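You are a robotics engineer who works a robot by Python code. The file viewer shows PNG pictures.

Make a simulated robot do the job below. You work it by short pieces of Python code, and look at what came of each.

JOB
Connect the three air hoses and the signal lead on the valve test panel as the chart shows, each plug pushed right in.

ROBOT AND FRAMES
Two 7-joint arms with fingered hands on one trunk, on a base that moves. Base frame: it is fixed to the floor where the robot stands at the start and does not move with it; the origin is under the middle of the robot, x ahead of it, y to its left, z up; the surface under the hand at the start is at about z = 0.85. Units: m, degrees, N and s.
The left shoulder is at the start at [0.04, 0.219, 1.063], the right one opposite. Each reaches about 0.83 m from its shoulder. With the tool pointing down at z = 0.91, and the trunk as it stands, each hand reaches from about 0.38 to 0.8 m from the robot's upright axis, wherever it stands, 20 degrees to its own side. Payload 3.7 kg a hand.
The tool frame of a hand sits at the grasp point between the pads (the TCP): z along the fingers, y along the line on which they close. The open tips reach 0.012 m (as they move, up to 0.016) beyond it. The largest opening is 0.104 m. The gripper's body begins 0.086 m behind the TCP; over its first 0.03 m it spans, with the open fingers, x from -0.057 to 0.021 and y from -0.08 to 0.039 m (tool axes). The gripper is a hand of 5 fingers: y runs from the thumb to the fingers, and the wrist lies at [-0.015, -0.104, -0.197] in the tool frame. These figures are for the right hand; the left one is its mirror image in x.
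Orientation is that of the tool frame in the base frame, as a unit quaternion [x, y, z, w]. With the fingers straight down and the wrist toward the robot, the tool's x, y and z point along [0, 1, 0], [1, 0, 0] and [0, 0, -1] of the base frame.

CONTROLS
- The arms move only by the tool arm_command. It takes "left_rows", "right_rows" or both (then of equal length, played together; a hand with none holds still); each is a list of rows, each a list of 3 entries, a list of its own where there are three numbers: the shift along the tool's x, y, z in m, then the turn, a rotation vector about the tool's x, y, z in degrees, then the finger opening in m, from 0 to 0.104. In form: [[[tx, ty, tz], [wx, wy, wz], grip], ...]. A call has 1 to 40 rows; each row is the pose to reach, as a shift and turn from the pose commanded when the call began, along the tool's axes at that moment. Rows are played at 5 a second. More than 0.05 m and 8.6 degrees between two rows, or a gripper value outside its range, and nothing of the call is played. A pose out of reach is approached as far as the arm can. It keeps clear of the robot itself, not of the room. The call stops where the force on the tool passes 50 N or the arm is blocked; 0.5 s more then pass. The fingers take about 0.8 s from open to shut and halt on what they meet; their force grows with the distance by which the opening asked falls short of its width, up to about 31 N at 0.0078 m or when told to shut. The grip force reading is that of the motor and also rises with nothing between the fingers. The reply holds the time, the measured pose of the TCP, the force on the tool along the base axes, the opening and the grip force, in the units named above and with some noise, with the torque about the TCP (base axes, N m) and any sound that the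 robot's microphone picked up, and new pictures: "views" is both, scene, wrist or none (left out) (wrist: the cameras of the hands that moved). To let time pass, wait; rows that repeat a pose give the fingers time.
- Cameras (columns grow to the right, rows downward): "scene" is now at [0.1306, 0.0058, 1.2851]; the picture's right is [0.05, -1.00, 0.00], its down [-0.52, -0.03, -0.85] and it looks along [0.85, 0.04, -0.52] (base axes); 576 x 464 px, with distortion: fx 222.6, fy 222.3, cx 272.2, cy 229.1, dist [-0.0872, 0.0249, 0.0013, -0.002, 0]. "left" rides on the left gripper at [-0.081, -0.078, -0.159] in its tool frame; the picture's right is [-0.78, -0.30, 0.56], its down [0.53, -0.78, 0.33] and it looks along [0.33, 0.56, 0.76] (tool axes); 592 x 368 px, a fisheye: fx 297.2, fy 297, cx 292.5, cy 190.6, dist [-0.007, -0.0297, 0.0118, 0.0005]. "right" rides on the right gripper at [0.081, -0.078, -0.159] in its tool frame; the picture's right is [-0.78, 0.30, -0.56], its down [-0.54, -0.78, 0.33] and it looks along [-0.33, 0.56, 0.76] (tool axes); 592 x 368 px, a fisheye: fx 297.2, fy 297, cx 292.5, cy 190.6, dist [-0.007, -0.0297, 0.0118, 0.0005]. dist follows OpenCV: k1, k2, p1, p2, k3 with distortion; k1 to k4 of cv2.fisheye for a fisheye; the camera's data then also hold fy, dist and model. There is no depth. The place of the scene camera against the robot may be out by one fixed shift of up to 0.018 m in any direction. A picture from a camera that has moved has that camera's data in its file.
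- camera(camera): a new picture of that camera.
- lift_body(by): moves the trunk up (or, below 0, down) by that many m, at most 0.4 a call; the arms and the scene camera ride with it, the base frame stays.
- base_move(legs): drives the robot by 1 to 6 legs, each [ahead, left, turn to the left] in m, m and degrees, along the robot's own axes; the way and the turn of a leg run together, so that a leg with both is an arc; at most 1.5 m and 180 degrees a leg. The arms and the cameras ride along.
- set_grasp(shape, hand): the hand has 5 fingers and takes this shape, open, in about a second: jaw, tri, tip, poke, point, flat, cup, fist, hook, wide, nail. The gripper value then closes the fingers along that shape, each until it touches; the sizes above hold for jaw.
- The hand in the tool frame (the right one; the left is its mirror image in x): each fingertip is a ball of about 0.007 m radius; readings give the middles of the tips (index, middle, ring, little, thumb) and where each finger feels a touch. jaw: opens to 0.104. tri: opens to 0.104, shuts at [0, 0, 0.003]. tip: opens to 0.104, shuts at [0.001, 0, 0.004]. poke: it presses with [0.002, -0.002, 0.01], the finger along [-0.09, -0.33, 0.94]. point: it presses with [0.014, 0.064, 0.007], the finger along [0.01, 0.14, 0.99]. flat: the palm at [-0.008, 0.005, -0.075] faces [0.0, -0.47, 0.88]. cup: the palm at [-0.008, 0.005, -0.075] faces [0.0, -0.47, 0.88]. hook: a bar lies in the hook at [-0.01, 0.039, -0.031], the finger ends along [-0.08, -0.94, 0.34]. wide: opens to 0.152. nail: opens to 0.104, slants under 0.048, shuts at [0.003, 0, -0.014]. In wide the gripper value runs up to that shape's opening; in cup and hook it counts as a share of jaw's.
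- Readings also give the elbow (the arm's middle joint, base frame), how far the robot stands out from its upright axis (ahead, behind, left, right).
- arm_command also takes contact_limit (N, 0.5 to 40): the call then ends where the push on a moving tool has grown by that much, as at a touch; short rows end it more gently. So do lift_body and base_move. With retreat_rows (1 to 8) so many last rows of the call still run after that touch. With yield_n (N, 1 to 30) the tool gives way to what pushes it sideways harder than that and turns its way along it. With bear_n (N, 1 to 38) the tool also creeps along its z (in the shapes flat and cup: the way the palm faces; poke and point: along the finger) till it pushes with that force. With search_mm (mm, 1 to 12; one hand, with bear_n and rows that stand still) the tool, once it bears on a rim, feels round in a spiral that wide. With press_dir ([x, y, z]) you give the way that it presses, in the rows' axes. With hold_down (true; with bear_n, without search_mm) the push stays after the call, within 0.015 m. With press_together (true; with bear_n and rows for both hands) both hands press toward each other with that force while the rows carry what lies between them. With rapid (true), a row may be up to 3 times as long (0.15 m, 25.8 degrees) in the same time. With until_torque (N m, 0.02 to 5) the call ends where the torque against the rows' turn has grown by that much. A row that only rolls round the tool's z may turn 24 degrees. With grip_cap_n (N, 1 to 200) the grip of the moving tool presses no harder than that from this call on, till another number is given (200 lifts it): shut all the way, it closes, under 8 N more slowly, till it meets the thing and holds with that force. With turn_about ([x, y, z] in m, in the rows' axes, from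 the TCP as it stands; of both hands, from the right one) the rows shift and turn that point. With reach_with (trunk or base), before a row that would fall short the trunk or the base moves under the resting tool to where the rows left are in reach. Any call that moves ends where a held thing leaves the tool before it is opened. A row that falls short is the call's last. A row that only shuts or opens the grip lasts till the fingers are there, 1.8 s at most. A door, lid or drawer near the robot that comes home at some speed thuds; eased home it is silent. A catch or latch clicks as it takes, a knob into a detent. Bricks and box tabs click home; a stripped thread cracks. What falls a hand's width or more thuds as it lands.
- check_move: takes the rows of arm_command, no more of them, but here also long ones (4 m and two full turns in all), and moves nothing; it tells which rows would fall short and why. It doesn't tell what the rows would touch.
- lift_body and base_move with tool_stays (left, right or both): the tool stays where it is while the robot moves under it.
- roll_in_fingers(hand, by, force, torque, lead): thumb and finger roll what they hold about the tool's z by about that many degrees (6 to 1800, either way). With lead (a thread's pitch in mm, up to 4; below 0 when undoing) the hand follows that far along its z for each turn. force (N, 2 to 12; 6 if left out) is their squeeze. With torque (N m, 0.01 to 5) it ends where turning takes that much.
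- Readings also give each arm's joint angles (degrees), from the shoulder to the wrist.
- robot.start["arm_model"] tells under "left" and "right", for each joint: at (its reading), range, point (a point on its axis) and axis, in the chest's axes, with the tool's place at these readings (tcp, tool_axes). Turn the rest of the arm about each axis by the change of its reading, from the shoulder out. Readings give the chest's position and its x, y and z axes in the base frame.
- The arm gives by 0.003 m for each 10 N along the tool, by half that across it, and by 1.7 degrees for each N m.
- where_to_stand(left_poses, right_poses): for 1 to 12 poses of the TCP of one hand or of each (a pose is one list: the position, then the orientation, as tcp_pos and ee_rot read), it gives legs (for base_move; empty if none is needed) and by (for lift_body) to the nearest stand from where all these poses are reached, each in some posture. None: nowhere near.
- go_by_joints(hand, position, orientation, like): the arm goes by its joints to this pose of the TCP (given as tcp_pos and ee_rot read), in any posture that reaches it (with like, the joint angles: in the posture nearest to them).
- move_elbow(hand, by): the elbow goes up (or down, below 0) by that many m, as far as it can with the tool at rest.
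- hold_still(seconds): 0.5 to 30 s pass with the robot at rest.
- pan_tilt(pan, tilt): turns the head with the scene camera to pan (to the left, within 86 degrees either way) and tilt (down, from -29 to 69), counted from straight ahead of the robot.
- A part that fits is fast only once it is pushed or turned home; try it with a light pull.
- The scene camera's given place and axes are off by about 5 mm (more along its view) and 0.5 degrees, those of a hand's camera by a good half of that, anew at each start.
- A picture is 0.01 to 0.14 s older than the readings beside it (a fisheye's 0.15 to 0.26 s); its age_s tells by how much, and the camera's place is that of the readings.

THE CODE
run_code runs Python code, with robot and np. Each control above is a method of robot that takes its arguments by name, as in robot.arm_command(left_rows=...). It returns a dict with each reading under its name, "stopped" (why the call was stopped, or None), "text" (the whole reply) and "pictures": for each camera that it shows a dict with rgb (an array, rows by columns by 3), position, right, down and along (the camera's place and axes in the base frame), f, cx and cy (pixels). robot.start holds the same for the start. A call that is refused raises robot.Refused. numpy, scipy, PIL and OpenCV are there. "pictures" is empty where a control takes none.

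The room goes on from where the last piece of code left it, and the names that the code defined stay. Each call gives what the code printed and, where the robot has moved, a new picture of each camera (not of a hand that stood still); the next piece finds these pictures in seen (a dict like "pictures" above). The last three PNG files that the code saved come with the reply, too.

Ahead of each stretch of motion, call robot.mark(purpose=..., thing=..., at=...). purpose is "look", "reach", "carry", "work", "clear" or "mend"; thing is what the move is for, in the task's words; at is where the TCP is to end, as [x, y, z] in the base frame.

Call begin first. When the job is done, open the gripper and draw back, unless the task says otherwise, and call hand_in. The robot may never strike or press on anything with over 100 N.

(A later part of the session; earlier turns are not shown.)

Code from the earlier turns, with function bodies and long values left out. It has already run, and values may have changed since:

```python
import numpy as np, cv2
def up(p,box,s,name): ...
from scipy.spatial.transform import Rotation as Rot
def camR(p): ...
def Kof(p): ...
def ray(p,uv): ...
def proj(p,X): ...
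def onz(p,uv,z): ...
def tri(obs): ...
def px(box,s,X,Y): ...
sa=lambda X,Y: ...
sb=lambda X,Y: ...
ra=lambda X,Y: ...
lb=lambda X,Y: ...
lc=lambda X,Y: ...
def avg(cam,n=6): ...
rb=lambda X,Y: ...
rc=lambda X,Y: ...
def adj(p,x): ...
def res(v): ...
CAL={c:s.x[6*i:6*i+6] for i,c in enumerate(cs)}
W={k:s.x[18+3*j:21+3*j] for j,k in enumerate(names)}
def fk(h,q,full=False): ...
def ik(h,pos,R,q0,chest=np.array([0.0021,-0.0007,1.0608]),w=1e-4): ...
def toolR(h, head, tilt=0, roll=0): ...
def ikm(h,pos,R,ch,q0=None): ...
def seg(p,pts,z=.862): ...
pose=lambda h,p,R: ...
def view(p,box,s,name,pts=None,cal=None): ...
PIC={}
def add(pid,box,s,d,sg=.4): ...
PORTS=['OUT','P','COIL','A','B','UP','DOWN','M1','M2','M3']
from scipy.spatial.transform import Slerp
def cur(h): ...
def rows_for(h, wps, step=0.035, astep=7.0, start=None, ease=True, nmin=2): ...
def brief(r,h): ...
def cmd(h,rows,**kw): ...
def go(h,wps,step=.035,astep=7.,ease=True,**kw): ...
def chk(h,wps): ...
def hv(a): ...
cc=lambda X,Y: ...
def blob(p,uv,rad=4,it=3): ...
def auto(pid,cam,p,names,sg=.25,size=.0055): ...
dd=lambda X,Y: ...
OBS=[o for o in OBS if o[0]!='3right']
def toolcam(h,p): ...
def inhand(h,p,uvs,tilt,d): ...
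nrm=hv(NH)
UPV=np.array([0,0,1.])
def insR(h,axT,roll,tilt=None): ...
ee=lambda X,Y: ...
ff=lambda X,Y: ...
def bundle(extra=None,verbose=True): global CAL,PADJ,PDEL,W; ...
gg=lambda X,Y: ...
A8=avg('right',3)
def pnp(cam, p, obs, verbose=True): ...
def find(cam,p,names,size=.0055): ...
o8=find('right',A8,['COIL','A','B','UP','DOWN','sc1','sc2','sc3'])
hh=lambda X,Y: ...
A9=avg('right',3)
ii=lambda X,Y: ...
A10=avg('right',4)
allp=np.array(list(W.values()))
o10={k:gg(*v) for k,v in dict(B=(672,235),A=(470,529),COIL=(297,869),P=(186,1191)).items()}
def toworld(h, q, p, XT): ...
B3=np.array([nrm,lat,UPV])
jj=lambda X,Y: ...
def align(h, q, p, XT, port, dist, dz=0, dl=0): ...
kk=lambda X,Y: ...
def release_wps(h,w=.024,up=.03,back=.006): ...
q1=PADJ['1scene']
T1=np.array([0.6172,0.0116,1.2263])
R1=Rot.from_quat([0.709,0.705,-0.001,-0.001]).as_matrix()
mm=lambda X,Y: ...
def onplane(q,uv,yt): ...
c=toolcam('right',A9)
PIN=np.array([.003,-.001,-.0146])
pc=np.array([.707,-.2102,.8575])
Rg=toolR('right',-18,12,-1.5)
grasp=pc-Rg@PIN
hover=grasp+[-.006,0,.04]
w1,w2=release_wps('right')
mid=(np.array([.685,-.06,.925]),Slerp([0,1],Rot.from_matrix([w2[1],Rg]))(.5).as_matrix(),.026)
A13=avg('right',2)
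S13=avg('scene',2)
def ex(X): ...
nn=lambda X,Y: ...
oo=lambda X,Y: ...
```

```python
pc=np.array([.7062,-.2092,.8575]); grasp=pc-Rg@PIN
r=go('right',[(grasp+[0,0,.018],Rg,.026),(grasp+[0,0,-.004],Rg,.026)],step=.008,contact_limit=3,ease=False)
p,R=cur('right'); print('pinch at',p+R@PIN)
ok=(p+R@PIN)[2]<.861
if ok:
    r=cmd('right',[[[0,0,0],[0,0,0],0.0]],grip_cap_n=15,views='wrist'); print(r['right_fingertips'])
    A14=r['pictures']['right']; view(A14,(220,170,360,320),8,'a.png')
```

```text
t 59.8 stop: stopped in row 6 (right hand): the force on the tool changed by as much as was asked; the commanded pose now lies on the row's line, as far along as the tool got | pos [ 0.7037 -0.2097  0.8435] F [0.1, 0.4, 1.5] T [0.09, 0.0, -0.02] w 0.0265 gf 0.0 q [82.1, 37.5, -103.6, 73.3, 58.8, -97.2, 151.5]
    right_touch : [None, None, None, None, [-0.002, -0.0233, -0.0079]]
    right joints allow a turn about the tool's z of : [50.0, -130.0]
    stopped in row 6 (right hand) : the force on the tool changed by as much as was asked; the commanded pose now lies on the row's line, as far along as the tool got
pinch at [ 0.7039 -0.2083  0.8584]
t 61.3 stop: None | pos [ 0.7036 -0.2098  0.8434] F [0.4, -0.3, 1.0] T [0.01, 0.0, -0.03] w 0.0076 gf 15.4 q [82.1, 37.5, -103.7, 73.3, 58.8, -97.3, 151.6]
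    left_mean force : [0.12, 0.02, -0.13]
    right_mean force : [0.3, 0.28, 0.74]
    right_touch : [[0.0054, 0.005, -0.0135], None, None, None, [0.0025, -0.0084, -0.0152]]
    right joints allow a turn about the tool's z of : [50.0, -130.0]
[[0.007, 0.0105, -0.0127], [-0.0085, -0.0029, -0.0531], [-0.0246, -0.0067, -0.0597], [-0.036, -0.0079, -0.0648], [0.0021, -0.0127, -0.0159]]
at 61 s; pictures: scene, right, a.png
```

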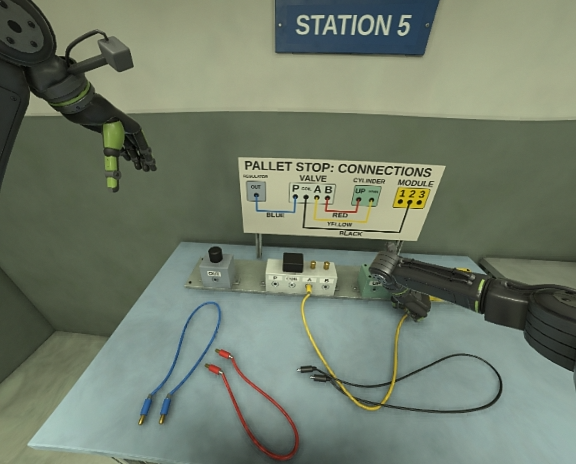

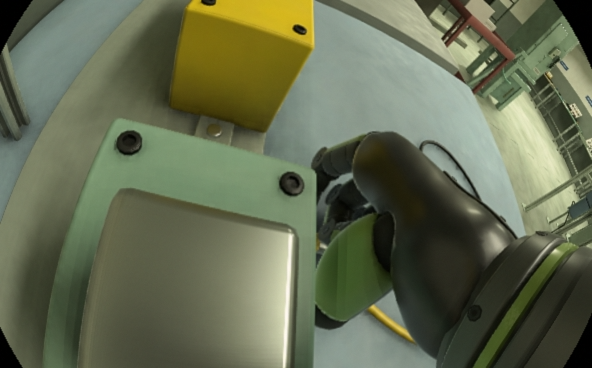

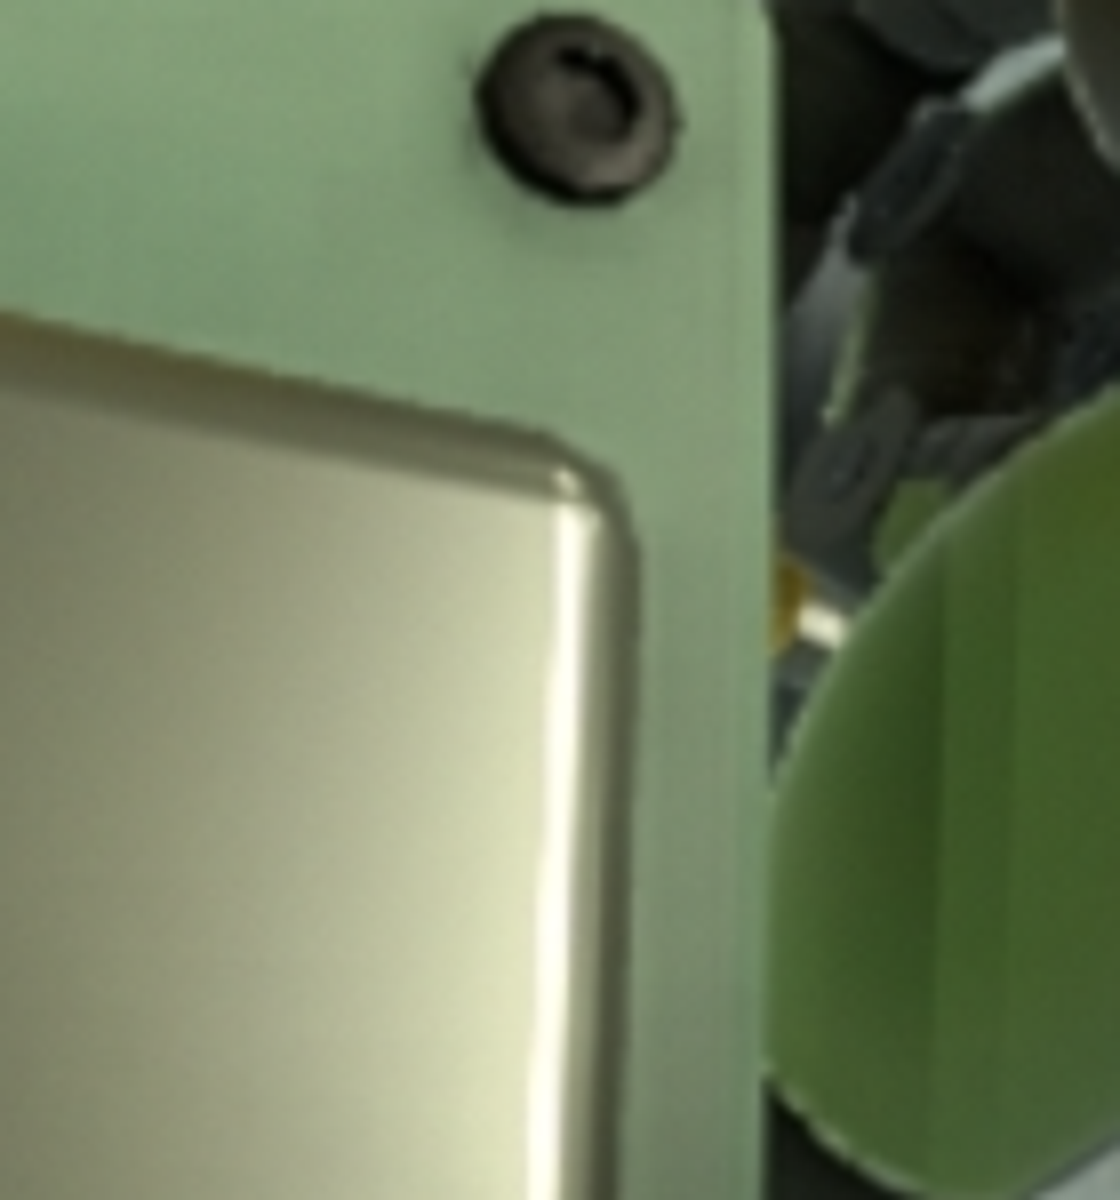

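```python
TILT=12; axT=np.array([.971,-.12,.206]); axT/=np.linalg.norm(axT)
tipT=np.array([.004,-.0015,-.014])+.031*axT
Ri=insR('right',axT,10); pre=W['DOWN']-.055*nrm-Ri@tipT
p,R=cur('right')
robot.mark(purpose='carry',thing='second yellow air hose plug to cylinder port DOWN',at=pre.tolist())
r=go('right',[(p+[-.016,0.003,.018],R,0),(pre,Ri,0)],step=.014,astep=5)
print(r['right_fingertips'])
A15=robot.camera(camera='right')['pictures']['right']; S15=robot.camera(camera='scene')['pictures']['scene']
allp=np.array(list(W.values()))
view(A15,(220,170,360,320),8,'a.png'); view(A15,(0,0,400,368),4,'b.png',allp,CAL['right']); view(S15,(350,255,440,345),12,'c.png',allp,CAL['scene'])
```

```text
t 63.7 stop: None | pos [ 0.6485 -0.1647  0.8893] F [-0.5, -0.5, 1.0] T [0.03, 0.0, -0.02] w 0.0073 gf 14.7 q [85.4, 50.9, -97.3, 99.2, 63.8, -98.2, 153.1]
    right_touch : [[0.0042, 0.006, -0.0129], None, None, None, [0.0026, -0.0083, -0.0143]]
    right joints allow a turn about the tool's z of : [30.0, -110.0]
[[0.0038, 0.0098, -0.0137], [-0.0083, -0.0024, -0.058], [-0.0245, -0.0035, -0.0657], [-0.037, -0.0046, -0.0702], [0.0027, -0.0134, -0.0164]]
at 64 s; pictures: scene, right, a.png, b.png, c.png
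```

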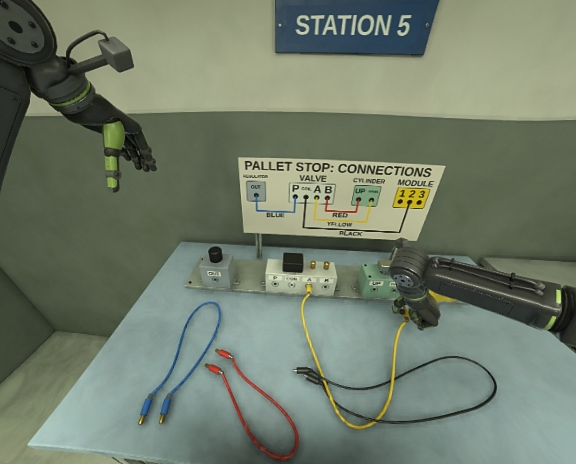

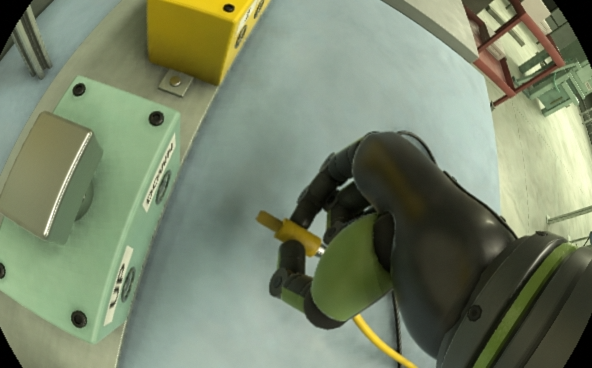

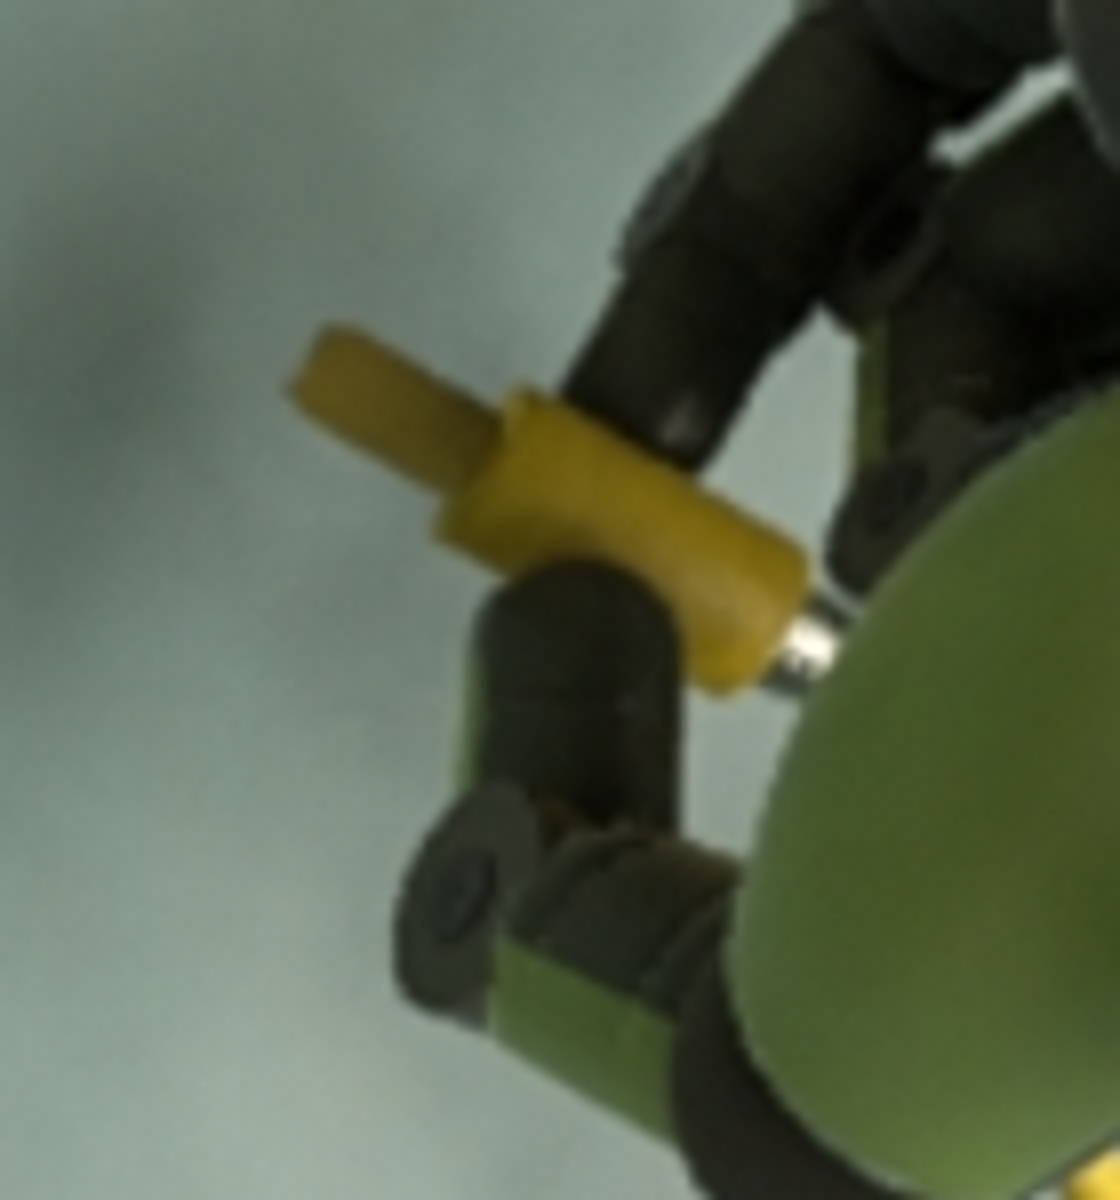

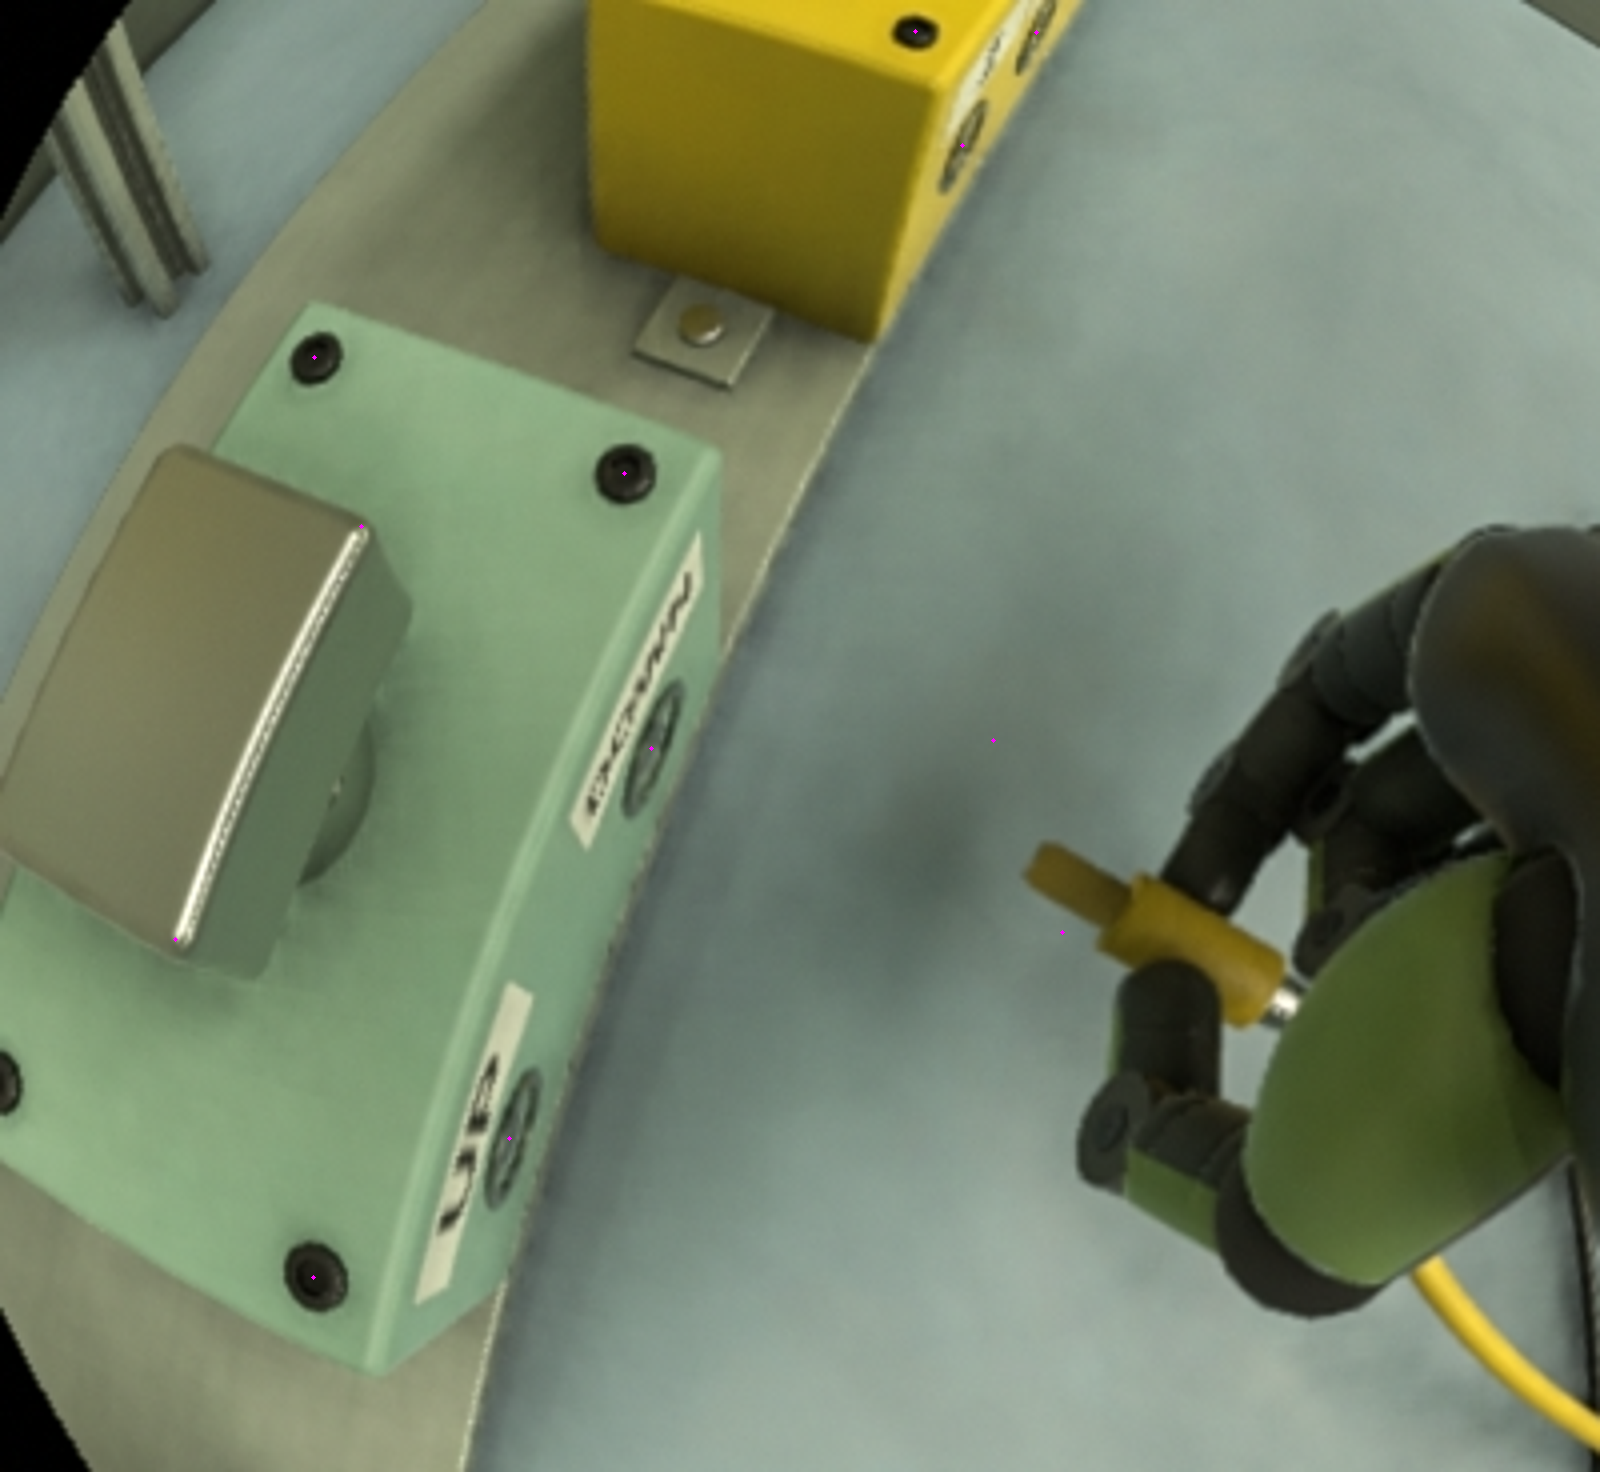

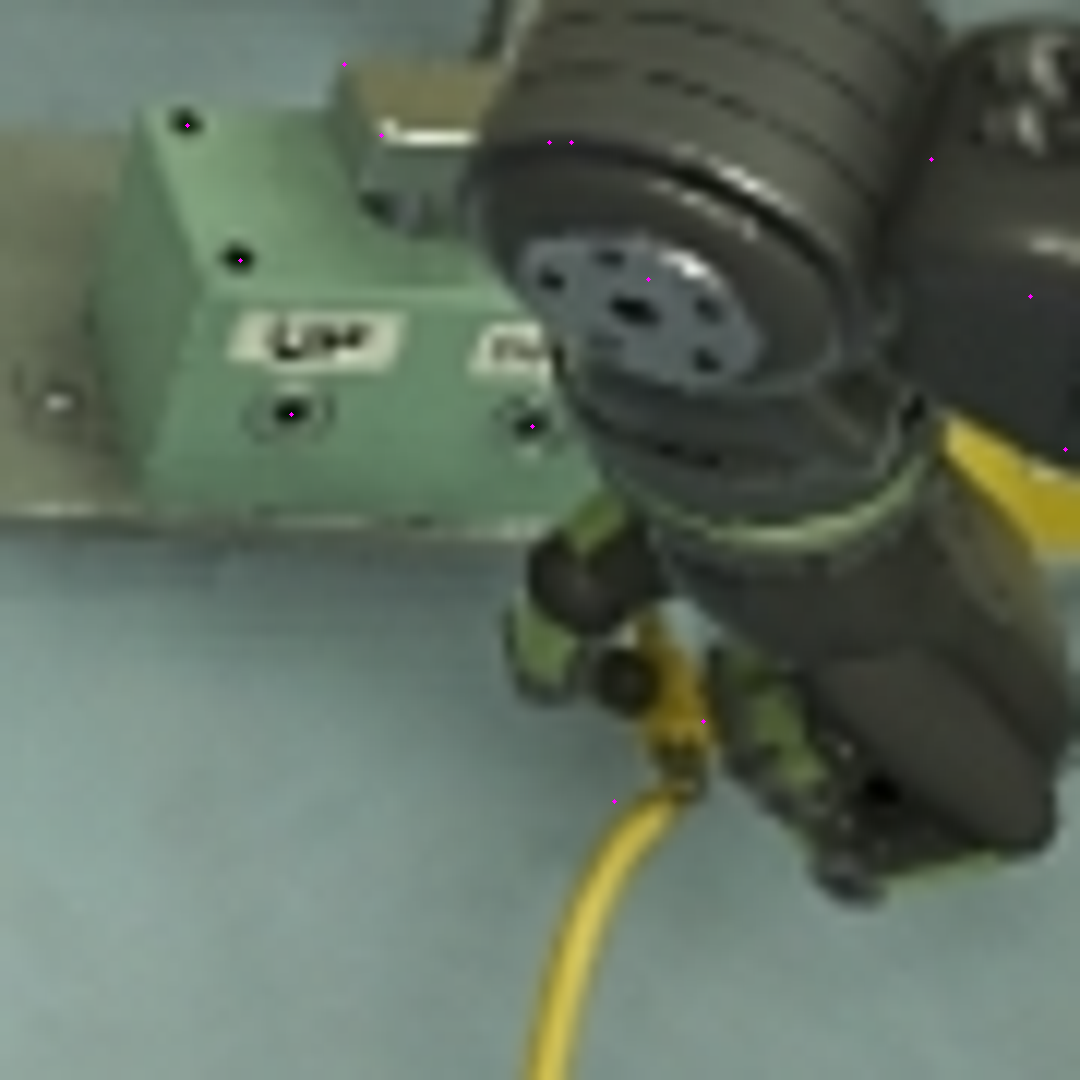

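```python
o15={k:gg(*v) for k,v in dict(DOWN=(653,749),UP=(513,1138),sc1=(316,1277),sc3=(625,474),sc4=(316,358),mo1=(915,31),M1=(963,147)).items()}
q15=pnp('right',A15,o15)
uv=[ii(311,355),ii(478,458),ii(769,629)]
X=inhand('right',A15,uv,12,-.0141); a=X[0]-X[-1]; print(X,a/np.linalg.norm(a),np.linalg.norm(np.diff(X,axis=0),axis=1))
pg,Rg=align('right',q15,A15,X,'DOWN',.007,dz=-.0005)
qS=pnp('scene',S15,find('scene',S15,['OUT','P','COIL','B','UP','sc1','sc2','pl1','ch1','ch3']))
pq=lambda X,Y:px((350,255),12,X,Y)
Xw=toworld('right',q15,A15,X); view(S15,(390,295,425,330),28,'a.png',Xw,CAL['scene'])
for u1,u2 in ((pq(650,622),uv[0]),(pq(678,745),uv[2])):
    Y,e=tri([(qS,u1),(q15,u2)]); print(B3@(Y-W['DOWN']),e)
```

```text
pnp [ 0.1  0.1 -0.1] [ 0.03 -0.11  0.08] rms px 0.17
[[ 0.0281  0.0024 -0.0084]
 [ 0.0137  0.0008 -0.0115]
 [-0.012  -0.0017 -0.017 ]] [0.9733 0.0991 0.2069] [0.0148 0.0264]
tip now [-58.9  -5.3   0.4] axis [-12.2  -2.1]
OUT [-0.2 -0.2]; P [-0.1 -0.1]; COIL [-0.1 -0.2]; B [-0.2 -0.2]; UP [-0.1 -0.2]; sc1 [-0.1 -0.1]; sc2 [-0.  -0.2]; pl1 [-0.1 -0.3]; ch1 [-0.1 -0. ]; ch3 [-0.1 -0.1]; 
pnp [-0.   0.1  0.1] [-0.03  0.02 -0.03] rms px 0.05
[-0.0594 -0.0063 -0.0009] [array([-0.3, -0. ]), array([ 0.7, -0.8])]
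[-0.098   0.004   0.0049] [array([-0.1, -0. ]), array([ 0.2, -0.2])]
at 64 s; pictures: a.png
```

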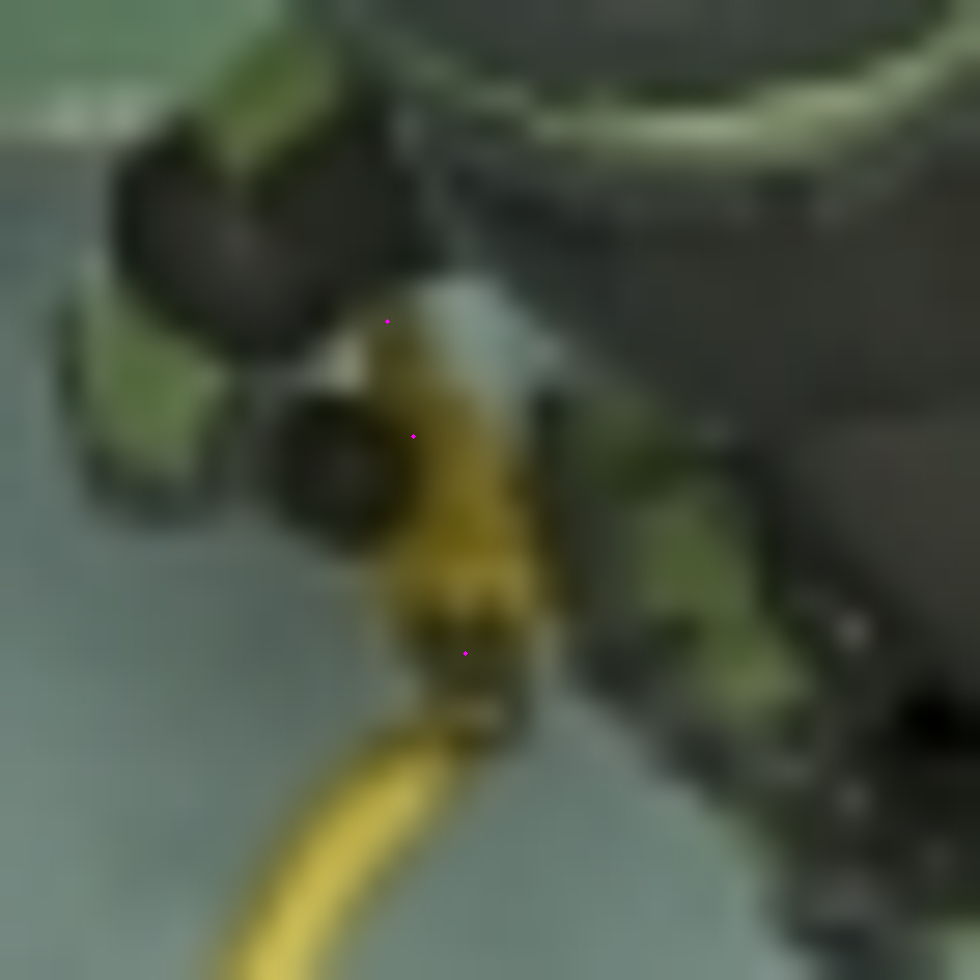

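```python
def insert(h,pg,Rg,thing,dist=.007,L=.015,step=.016):
    robot.mark(purpose='work',thing=thing,at=(pg+(dist+L)*nrm).tolist())
    r=go(h,[(pg,Rg,0)],step=step,astep=5,views='wrist',grip_cap_n=24); pic=r['pictures'][h]
    p,R=cur(h); print('off aim',np.round(1000*B3@(p-pg),1)); pf=pg+dist*nrm
    r=go(h,[(p+(dist+L+.002)*nrm,R,0)],step=.004,ease=False,contact_limit=5)
    d=B3@(np.array(r[h+'_tcp_pos'])-pf); print('depth',np.round(1000*d,1))
    return pic,pf,d
pg,Rg=align('right',q15,A15,X,'DOWN',.007,dz=-.001)
pic,pf,d=insert('right',pg,Rg,'second yellow air hose plug into cylinder port DOWN')
view(pic,(220,170,360,320),8,'a.png')
```

```text
tip now [-58.9  -5.3   0.4] axis [-12.2  -2.1]
t 65.3 stop: None | pos [ 0.699  -0.1676  0.8863] F [0.7, 0.2, 0.0] T [-0.02, 0.01, -0.01] w 0.0073 gf 23.8 q [87.2, 48.5, -99.8, 91.5, 60.2, -88.5, 138.6]
    right_touch : [[0.0034, 0.0055, -0.014], None, None, None, [0.0021, -0.0075, -0.015]]
    right joints allow a turn about the tool's z of : [70.0, -100.0]
off aim [-0.9 -0.  -0.6]
t 67.2 stop: stopped in row 6 (right hand): the force on the tool changed by as much as was asked; the commanded pose now lies on the row's line, as far along as the tool got | pos [ 0.7154 -0.1711  0.8857] F [-2.4, -0.2, -0.1] T [0.02, -0.06, -0.04] w 0.007 gf 23.3 q [86.7, 46.6, -99.1, 87.2, 60.1, -87.5, 136.4]
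    right_touch : [[0.0033, 0.0065, -0.0136], None, None, None, [0.0017, -0.0086, -0.0149]]
    right joints allow a turn about the tool's z of : [80.0, -100.0]
    stopped in row 6 (right hand) : the force on the tool changed by as much as was asked; the commanded pose now lies on the row's line, as far along as the tool got
depth [ 8.7 -2.7 -1.2]
at 67 s; pictures: scene, right, a.png
```

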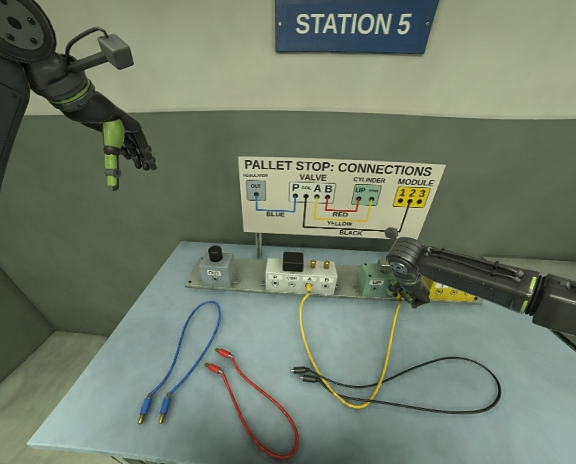

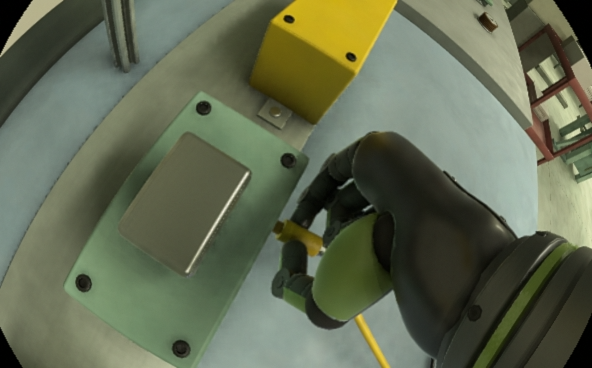

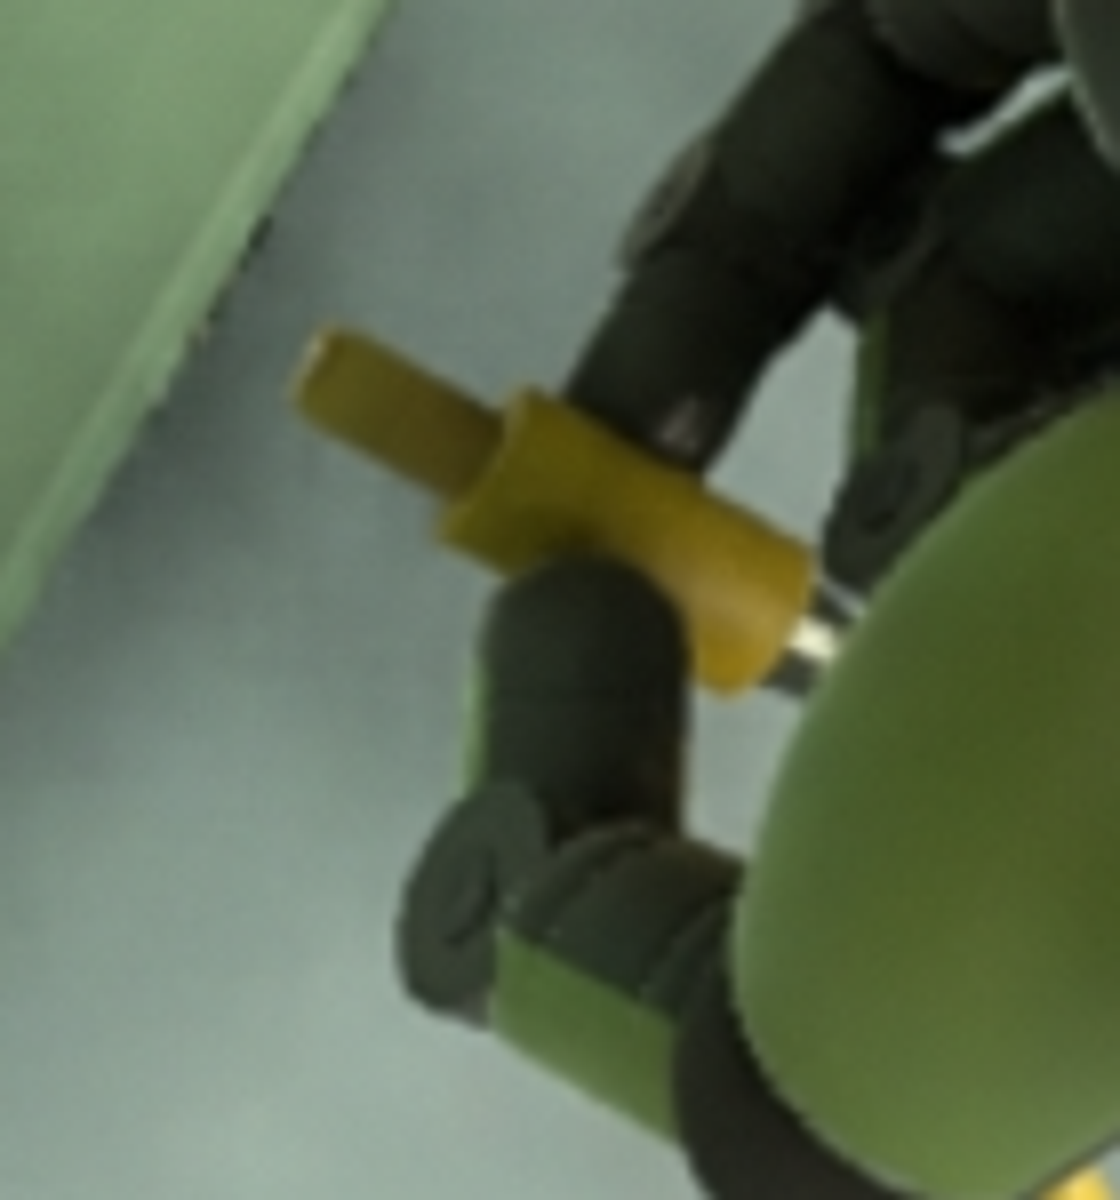

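```python
def home(h,pf,L=.015,lim=14):
    p,R=cur(h); rem=L-nrm@(p-pf)
    r=go(h,[(p+(rem+.008)*nrm,R,0)],step=.002,ease=False,contact_limit=lim,grip_cap_n=30,views='wrist')
    d=B3@(np.array(r[h+'_tcp_pos'])-pf); print('depth',np.round(1000*d,1)); return r
r=home('right',pf)
view(r['pictures']['right'],(220,170,360,320),8,'a.png')
```

```text
t 69.2 stop: stopped in row 8 (right hand): the force on the tool changed by as much as was asked; the commanded pose now lies on the row's line, as far along as the tool got | pos [ 0.7176 -0.1697  0.8857] F [-7.5, 0.4, 2.4] T [0.01, -0.12, -0.08] w 0.0065 gf 30.4 q [86.3, 45.8, -98.7, 85.7, 60.0, -87.4, 135.9]
    right_touch : [[0.0025, 0.004, -0.0128], None, None, None, [0.0009, -0.008, -0.0152]]
    right joints allow a turn about the tool's z of : [90.0, -100.0]
    stopped in row 8 (right hand) : the force on the tool changed by as much as was asked; the commanded pose now lies on the row's line, as far along as the tool got
depth [10.8 -1.2 -1.2]
at 69 s; pictures: scene, right, a.png
```

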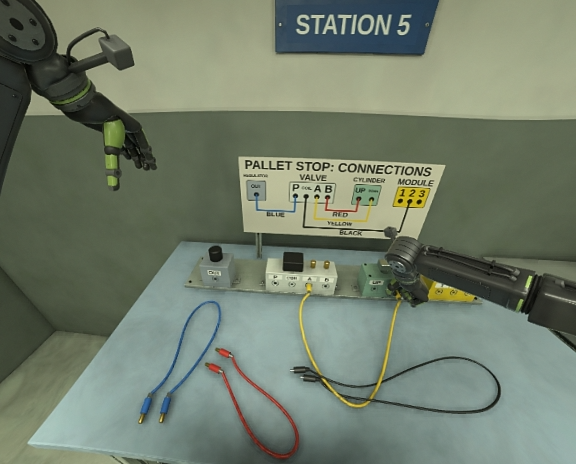

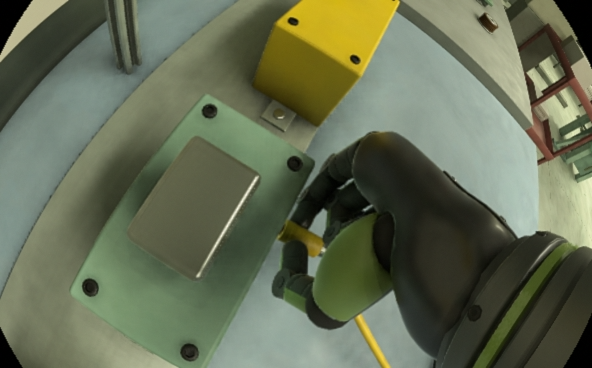

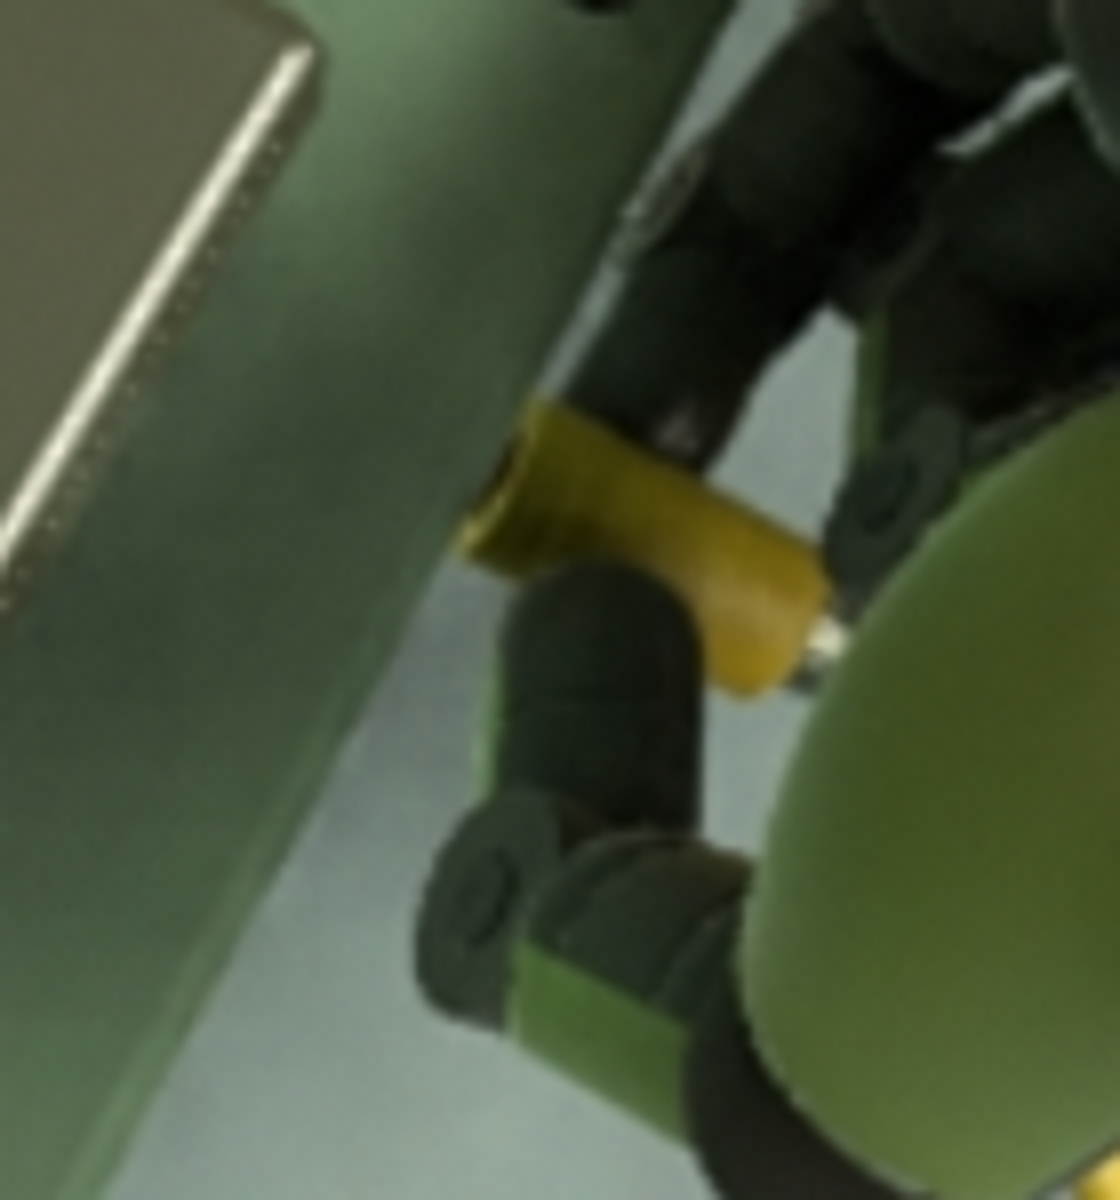

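```python
p,R=cur('right'); print('tool x',np.degrees(B3@R[:,0]))
r=cmd('right',[[[0,0,0],[0,0,0],0.0]]*8,bear_n=17,yield_n=1.5,press_dir=(R.T@nrm).round(4).tolist(),views='wrist')
p,R=cur('right'); print('depth',np.round(1000*B3@(p-pf),1),'tool x',np.degrees(B3@R[:,0]),r['right_fingertips'])
view(r['pictures']['right'],(220,170,360,320),8,'a.png')
```

```text
tool x [55.7932  3.2378 12.6271]
t 71.0 stop: None | pos [ 0.7188 -0.1696  0.8856] F [-14.0, 0.4, 0.4] T [0.0, -0.2, -0.11] w 0.0066 gf 30.0 q [86.2, 45.3, -98.5, 84.6, 60.2, -87.5, 135.3]
    left_mean force : [0.0, -0.03, -0.08]
    right_mean force : [-13.98, 0.79, 1.52]
    right_touch : [[0.0032, 0.0054, -0.0123], None, None, None, [0.0012, -0.0074, -0.0154]]
    right joints allow a turn about the tool's z of : [80.0, -100.0]
depth [12.  -1.1 -1.3] tool x [55.8502  3.1478 12.3958] [[0.0037, 0.0084, -0.014], [-0.0084, -0.0022, -0.0577], [-0.0245, -0.0035, -0.0657], [-0.037, -0.0046, -0.0702], [0.001, -0.0119, -0.0155]]
at 71 s; pictures: scene, a.png
```

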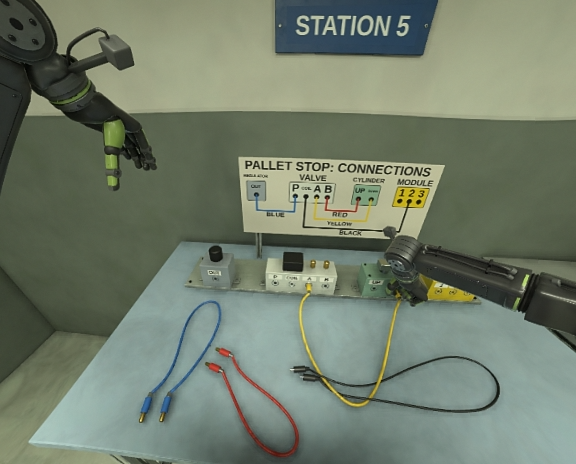

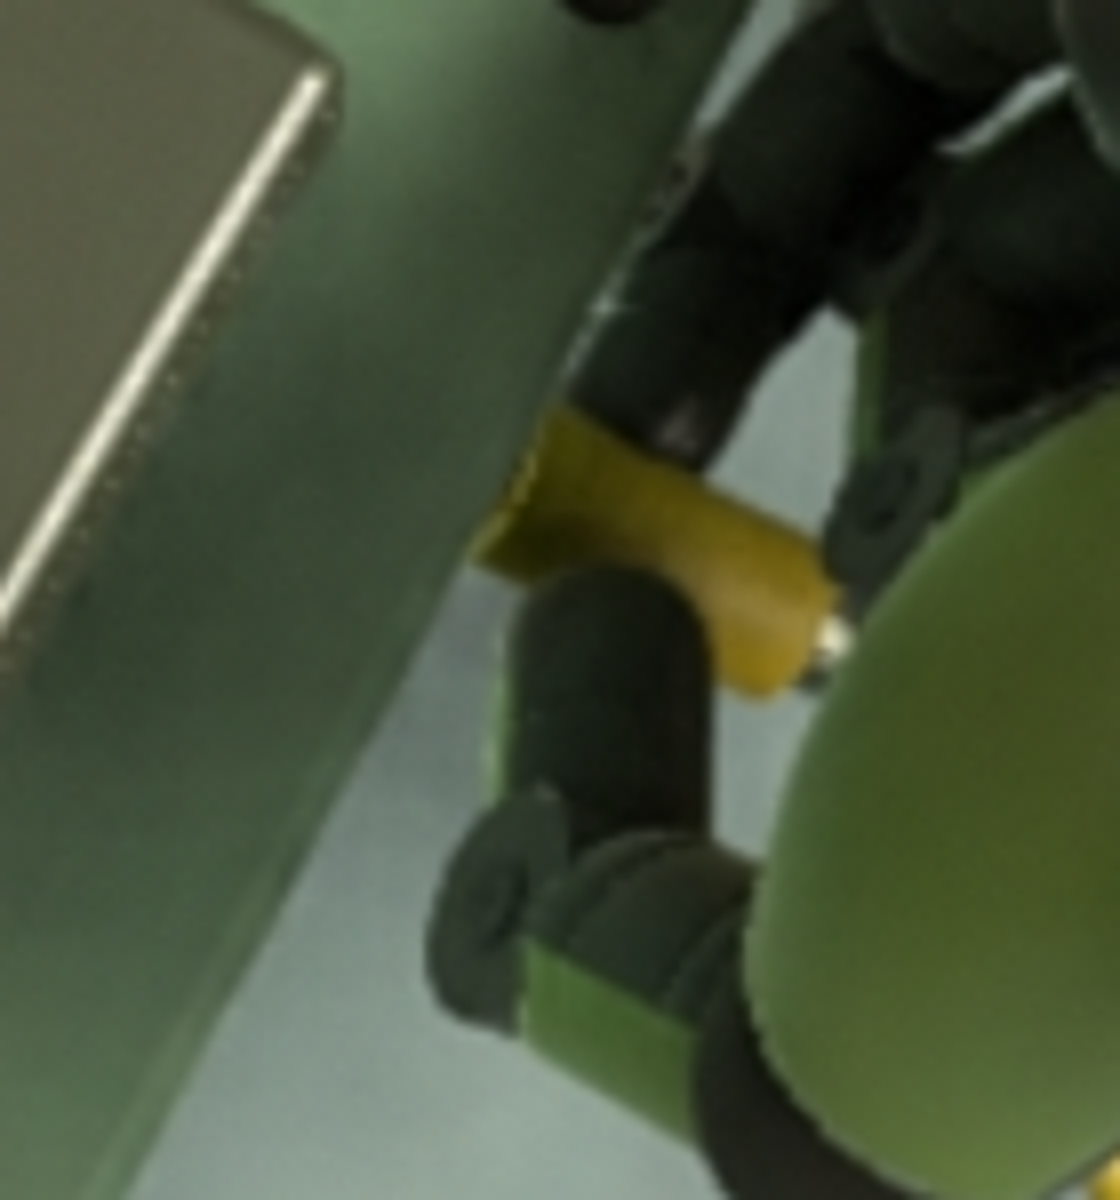

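```python
def moment(r,h):
    R=Rot.from_quat(r[h+'_ee_rot']).as_matrix(); pin=PIN*([1,1,1] if h=='right' else [-1,1,1])
    return B3@(np.array(r[h+'_ft_torque'])-np.cross(R@pin,r[h+'_contact_force']))
p,R=cur('right'); ax=R.T@UPV
rows=[[[0,0,0],(ax*-a).round(3).tolist(),0.0] for a in (1.2,2.4,3.6,4.8,6,6,6,6)]
r=cmd('right',rows,bear_n=15,press_dir=(R.T@nrm).round(4).tolist(),turn_about=PIN.tolist(),views='wrist')
p,R=cur('right'); print('depth',np.round(1000*B3@(p-pf),1),'tool x',np.degrees(B3@R[:,0]),'M',moment(r,'right'),'pinch',B3@(p+R@PIN-W['DOWN']))
view(r['pictures']['right'],(220,170,360,320),8,'a.png')
```

```text
t 72.8 stop: None | pos [ 0.7193 -0.1688  0.8863] F [-14.6, 2.0, 1.8] T [-0.03, -0.18, -0.07] w 0.0059 gf 30.4 q [85.7, 43.5, -97.7, 82.6, 60.9, -90.3, 139.8]
    left_mean force : [0.19, 0.13, 0.2]
    right_mean force : [-13.59, 1.11, 1.65]
    right_touch : [[0.003, 0.0047, -0.0129], None, None, None, [0.0015, -0.008, -0.014]]
    right joints allow a turn about the tool's z of : [90.0, -110.0]
depth [12.5 -0.2 -0.6] tool x [55.8714 -2.2771 12.4904] M [ 0.0008  0.0362 -0.046 ] pinch [-0.0147 -0.0001  0.0001]
at 73 s; pictures: scene, right, a.png
```

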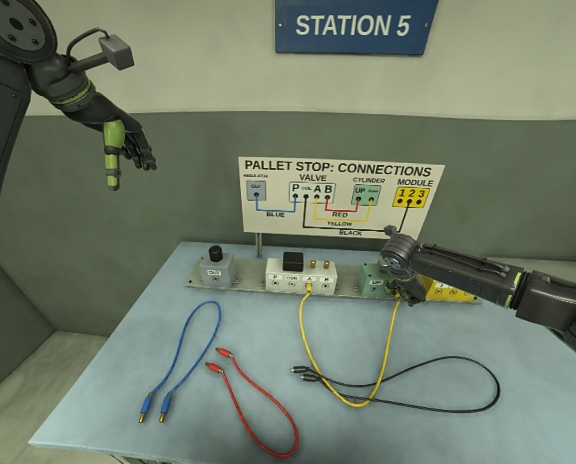

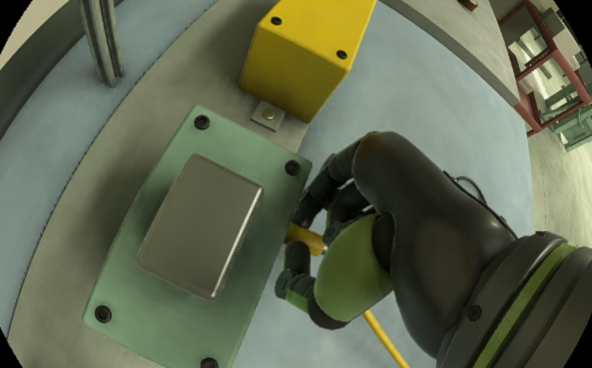

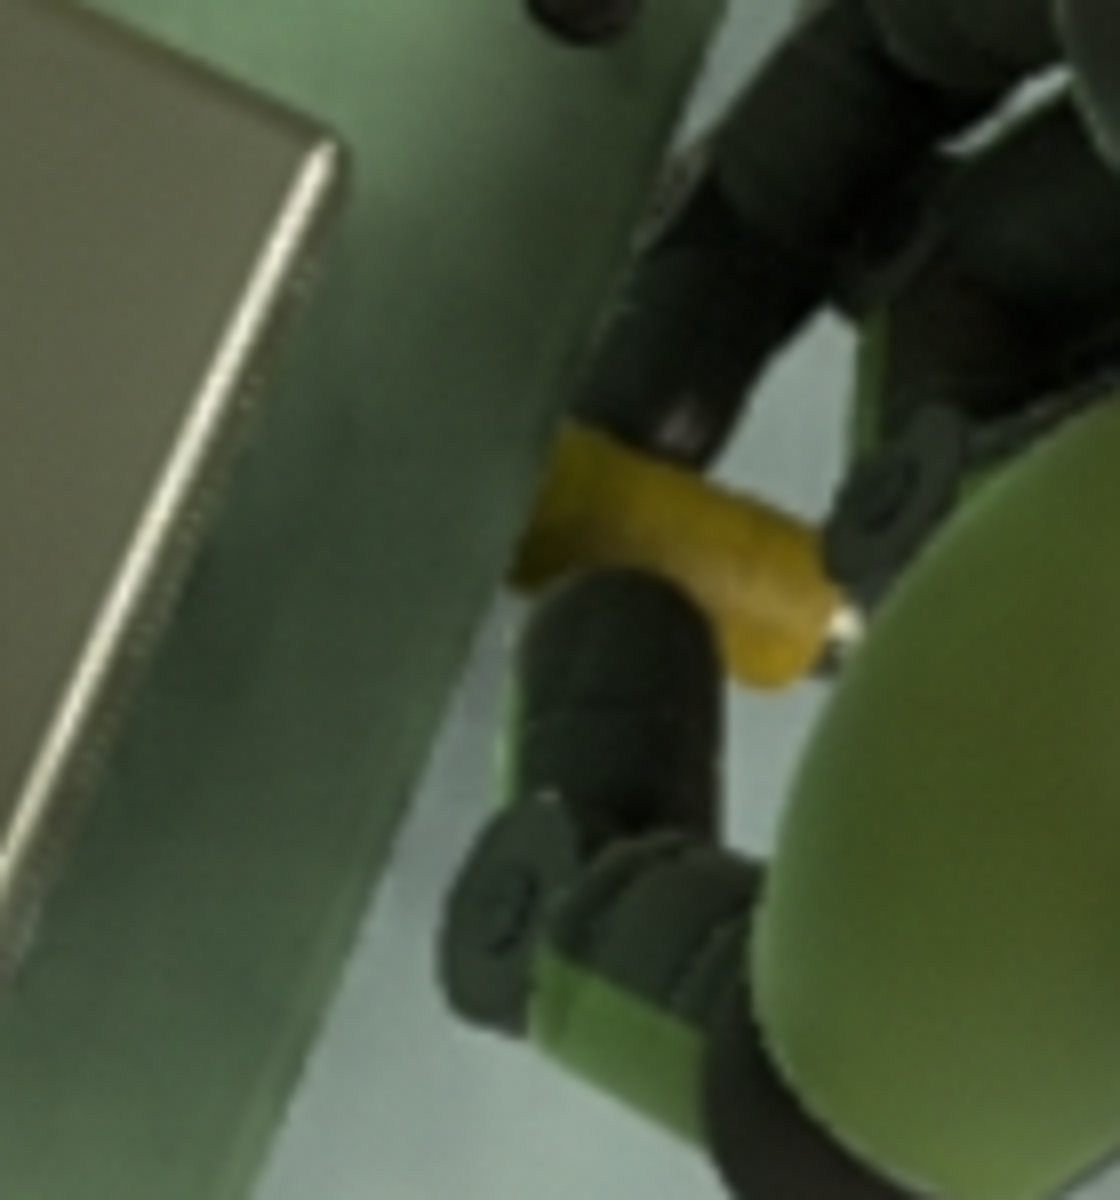

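```python
p,R=cur('right')
r=go('right',[(p+.011*nrm,R,0)],step=.004,ease=False,contact_limit=16,grip_cap_n=200,views='wrist')
p,R=cur('right'); print('depth',np.round(1000*B3@(p-pf),1),'tool x',np.degrees(B3@R[:,0]),'M',moment(r,'right'),'pinch',B3@(p+R@PIN-W['DOWN']))
view(r['pictures']['right'],(220,170,360,320),8,'a.png')
```

```text
t 73.8 stop: None | pos [ 0.728  -0.1704  0.8877] F [-23.1, 3.8, 2.7] T [-0.08, -0.28, -0.12] w 0.006 gf 30.8 q [85.5, 42.2, -97.4, 79.8, 61.0, -89.9, 138.5]
    right_touch : [[0.0032, 0.0058, -0.0133], None, None, None, [-0.0011, -0.0079, -0.0152]]
    right joints allow a turn about the tool's z of : [70.0, -100.0]
    heard : snap
depth [21.2 -1.4  0.8] tool x [55.8702 -2.3602 12.4803] M [-0.0224  0.0611 -0.0832] pinch [-0.0059 -0.0013  0.0015]
at 74 s; pictures: scene, right, a.png
```

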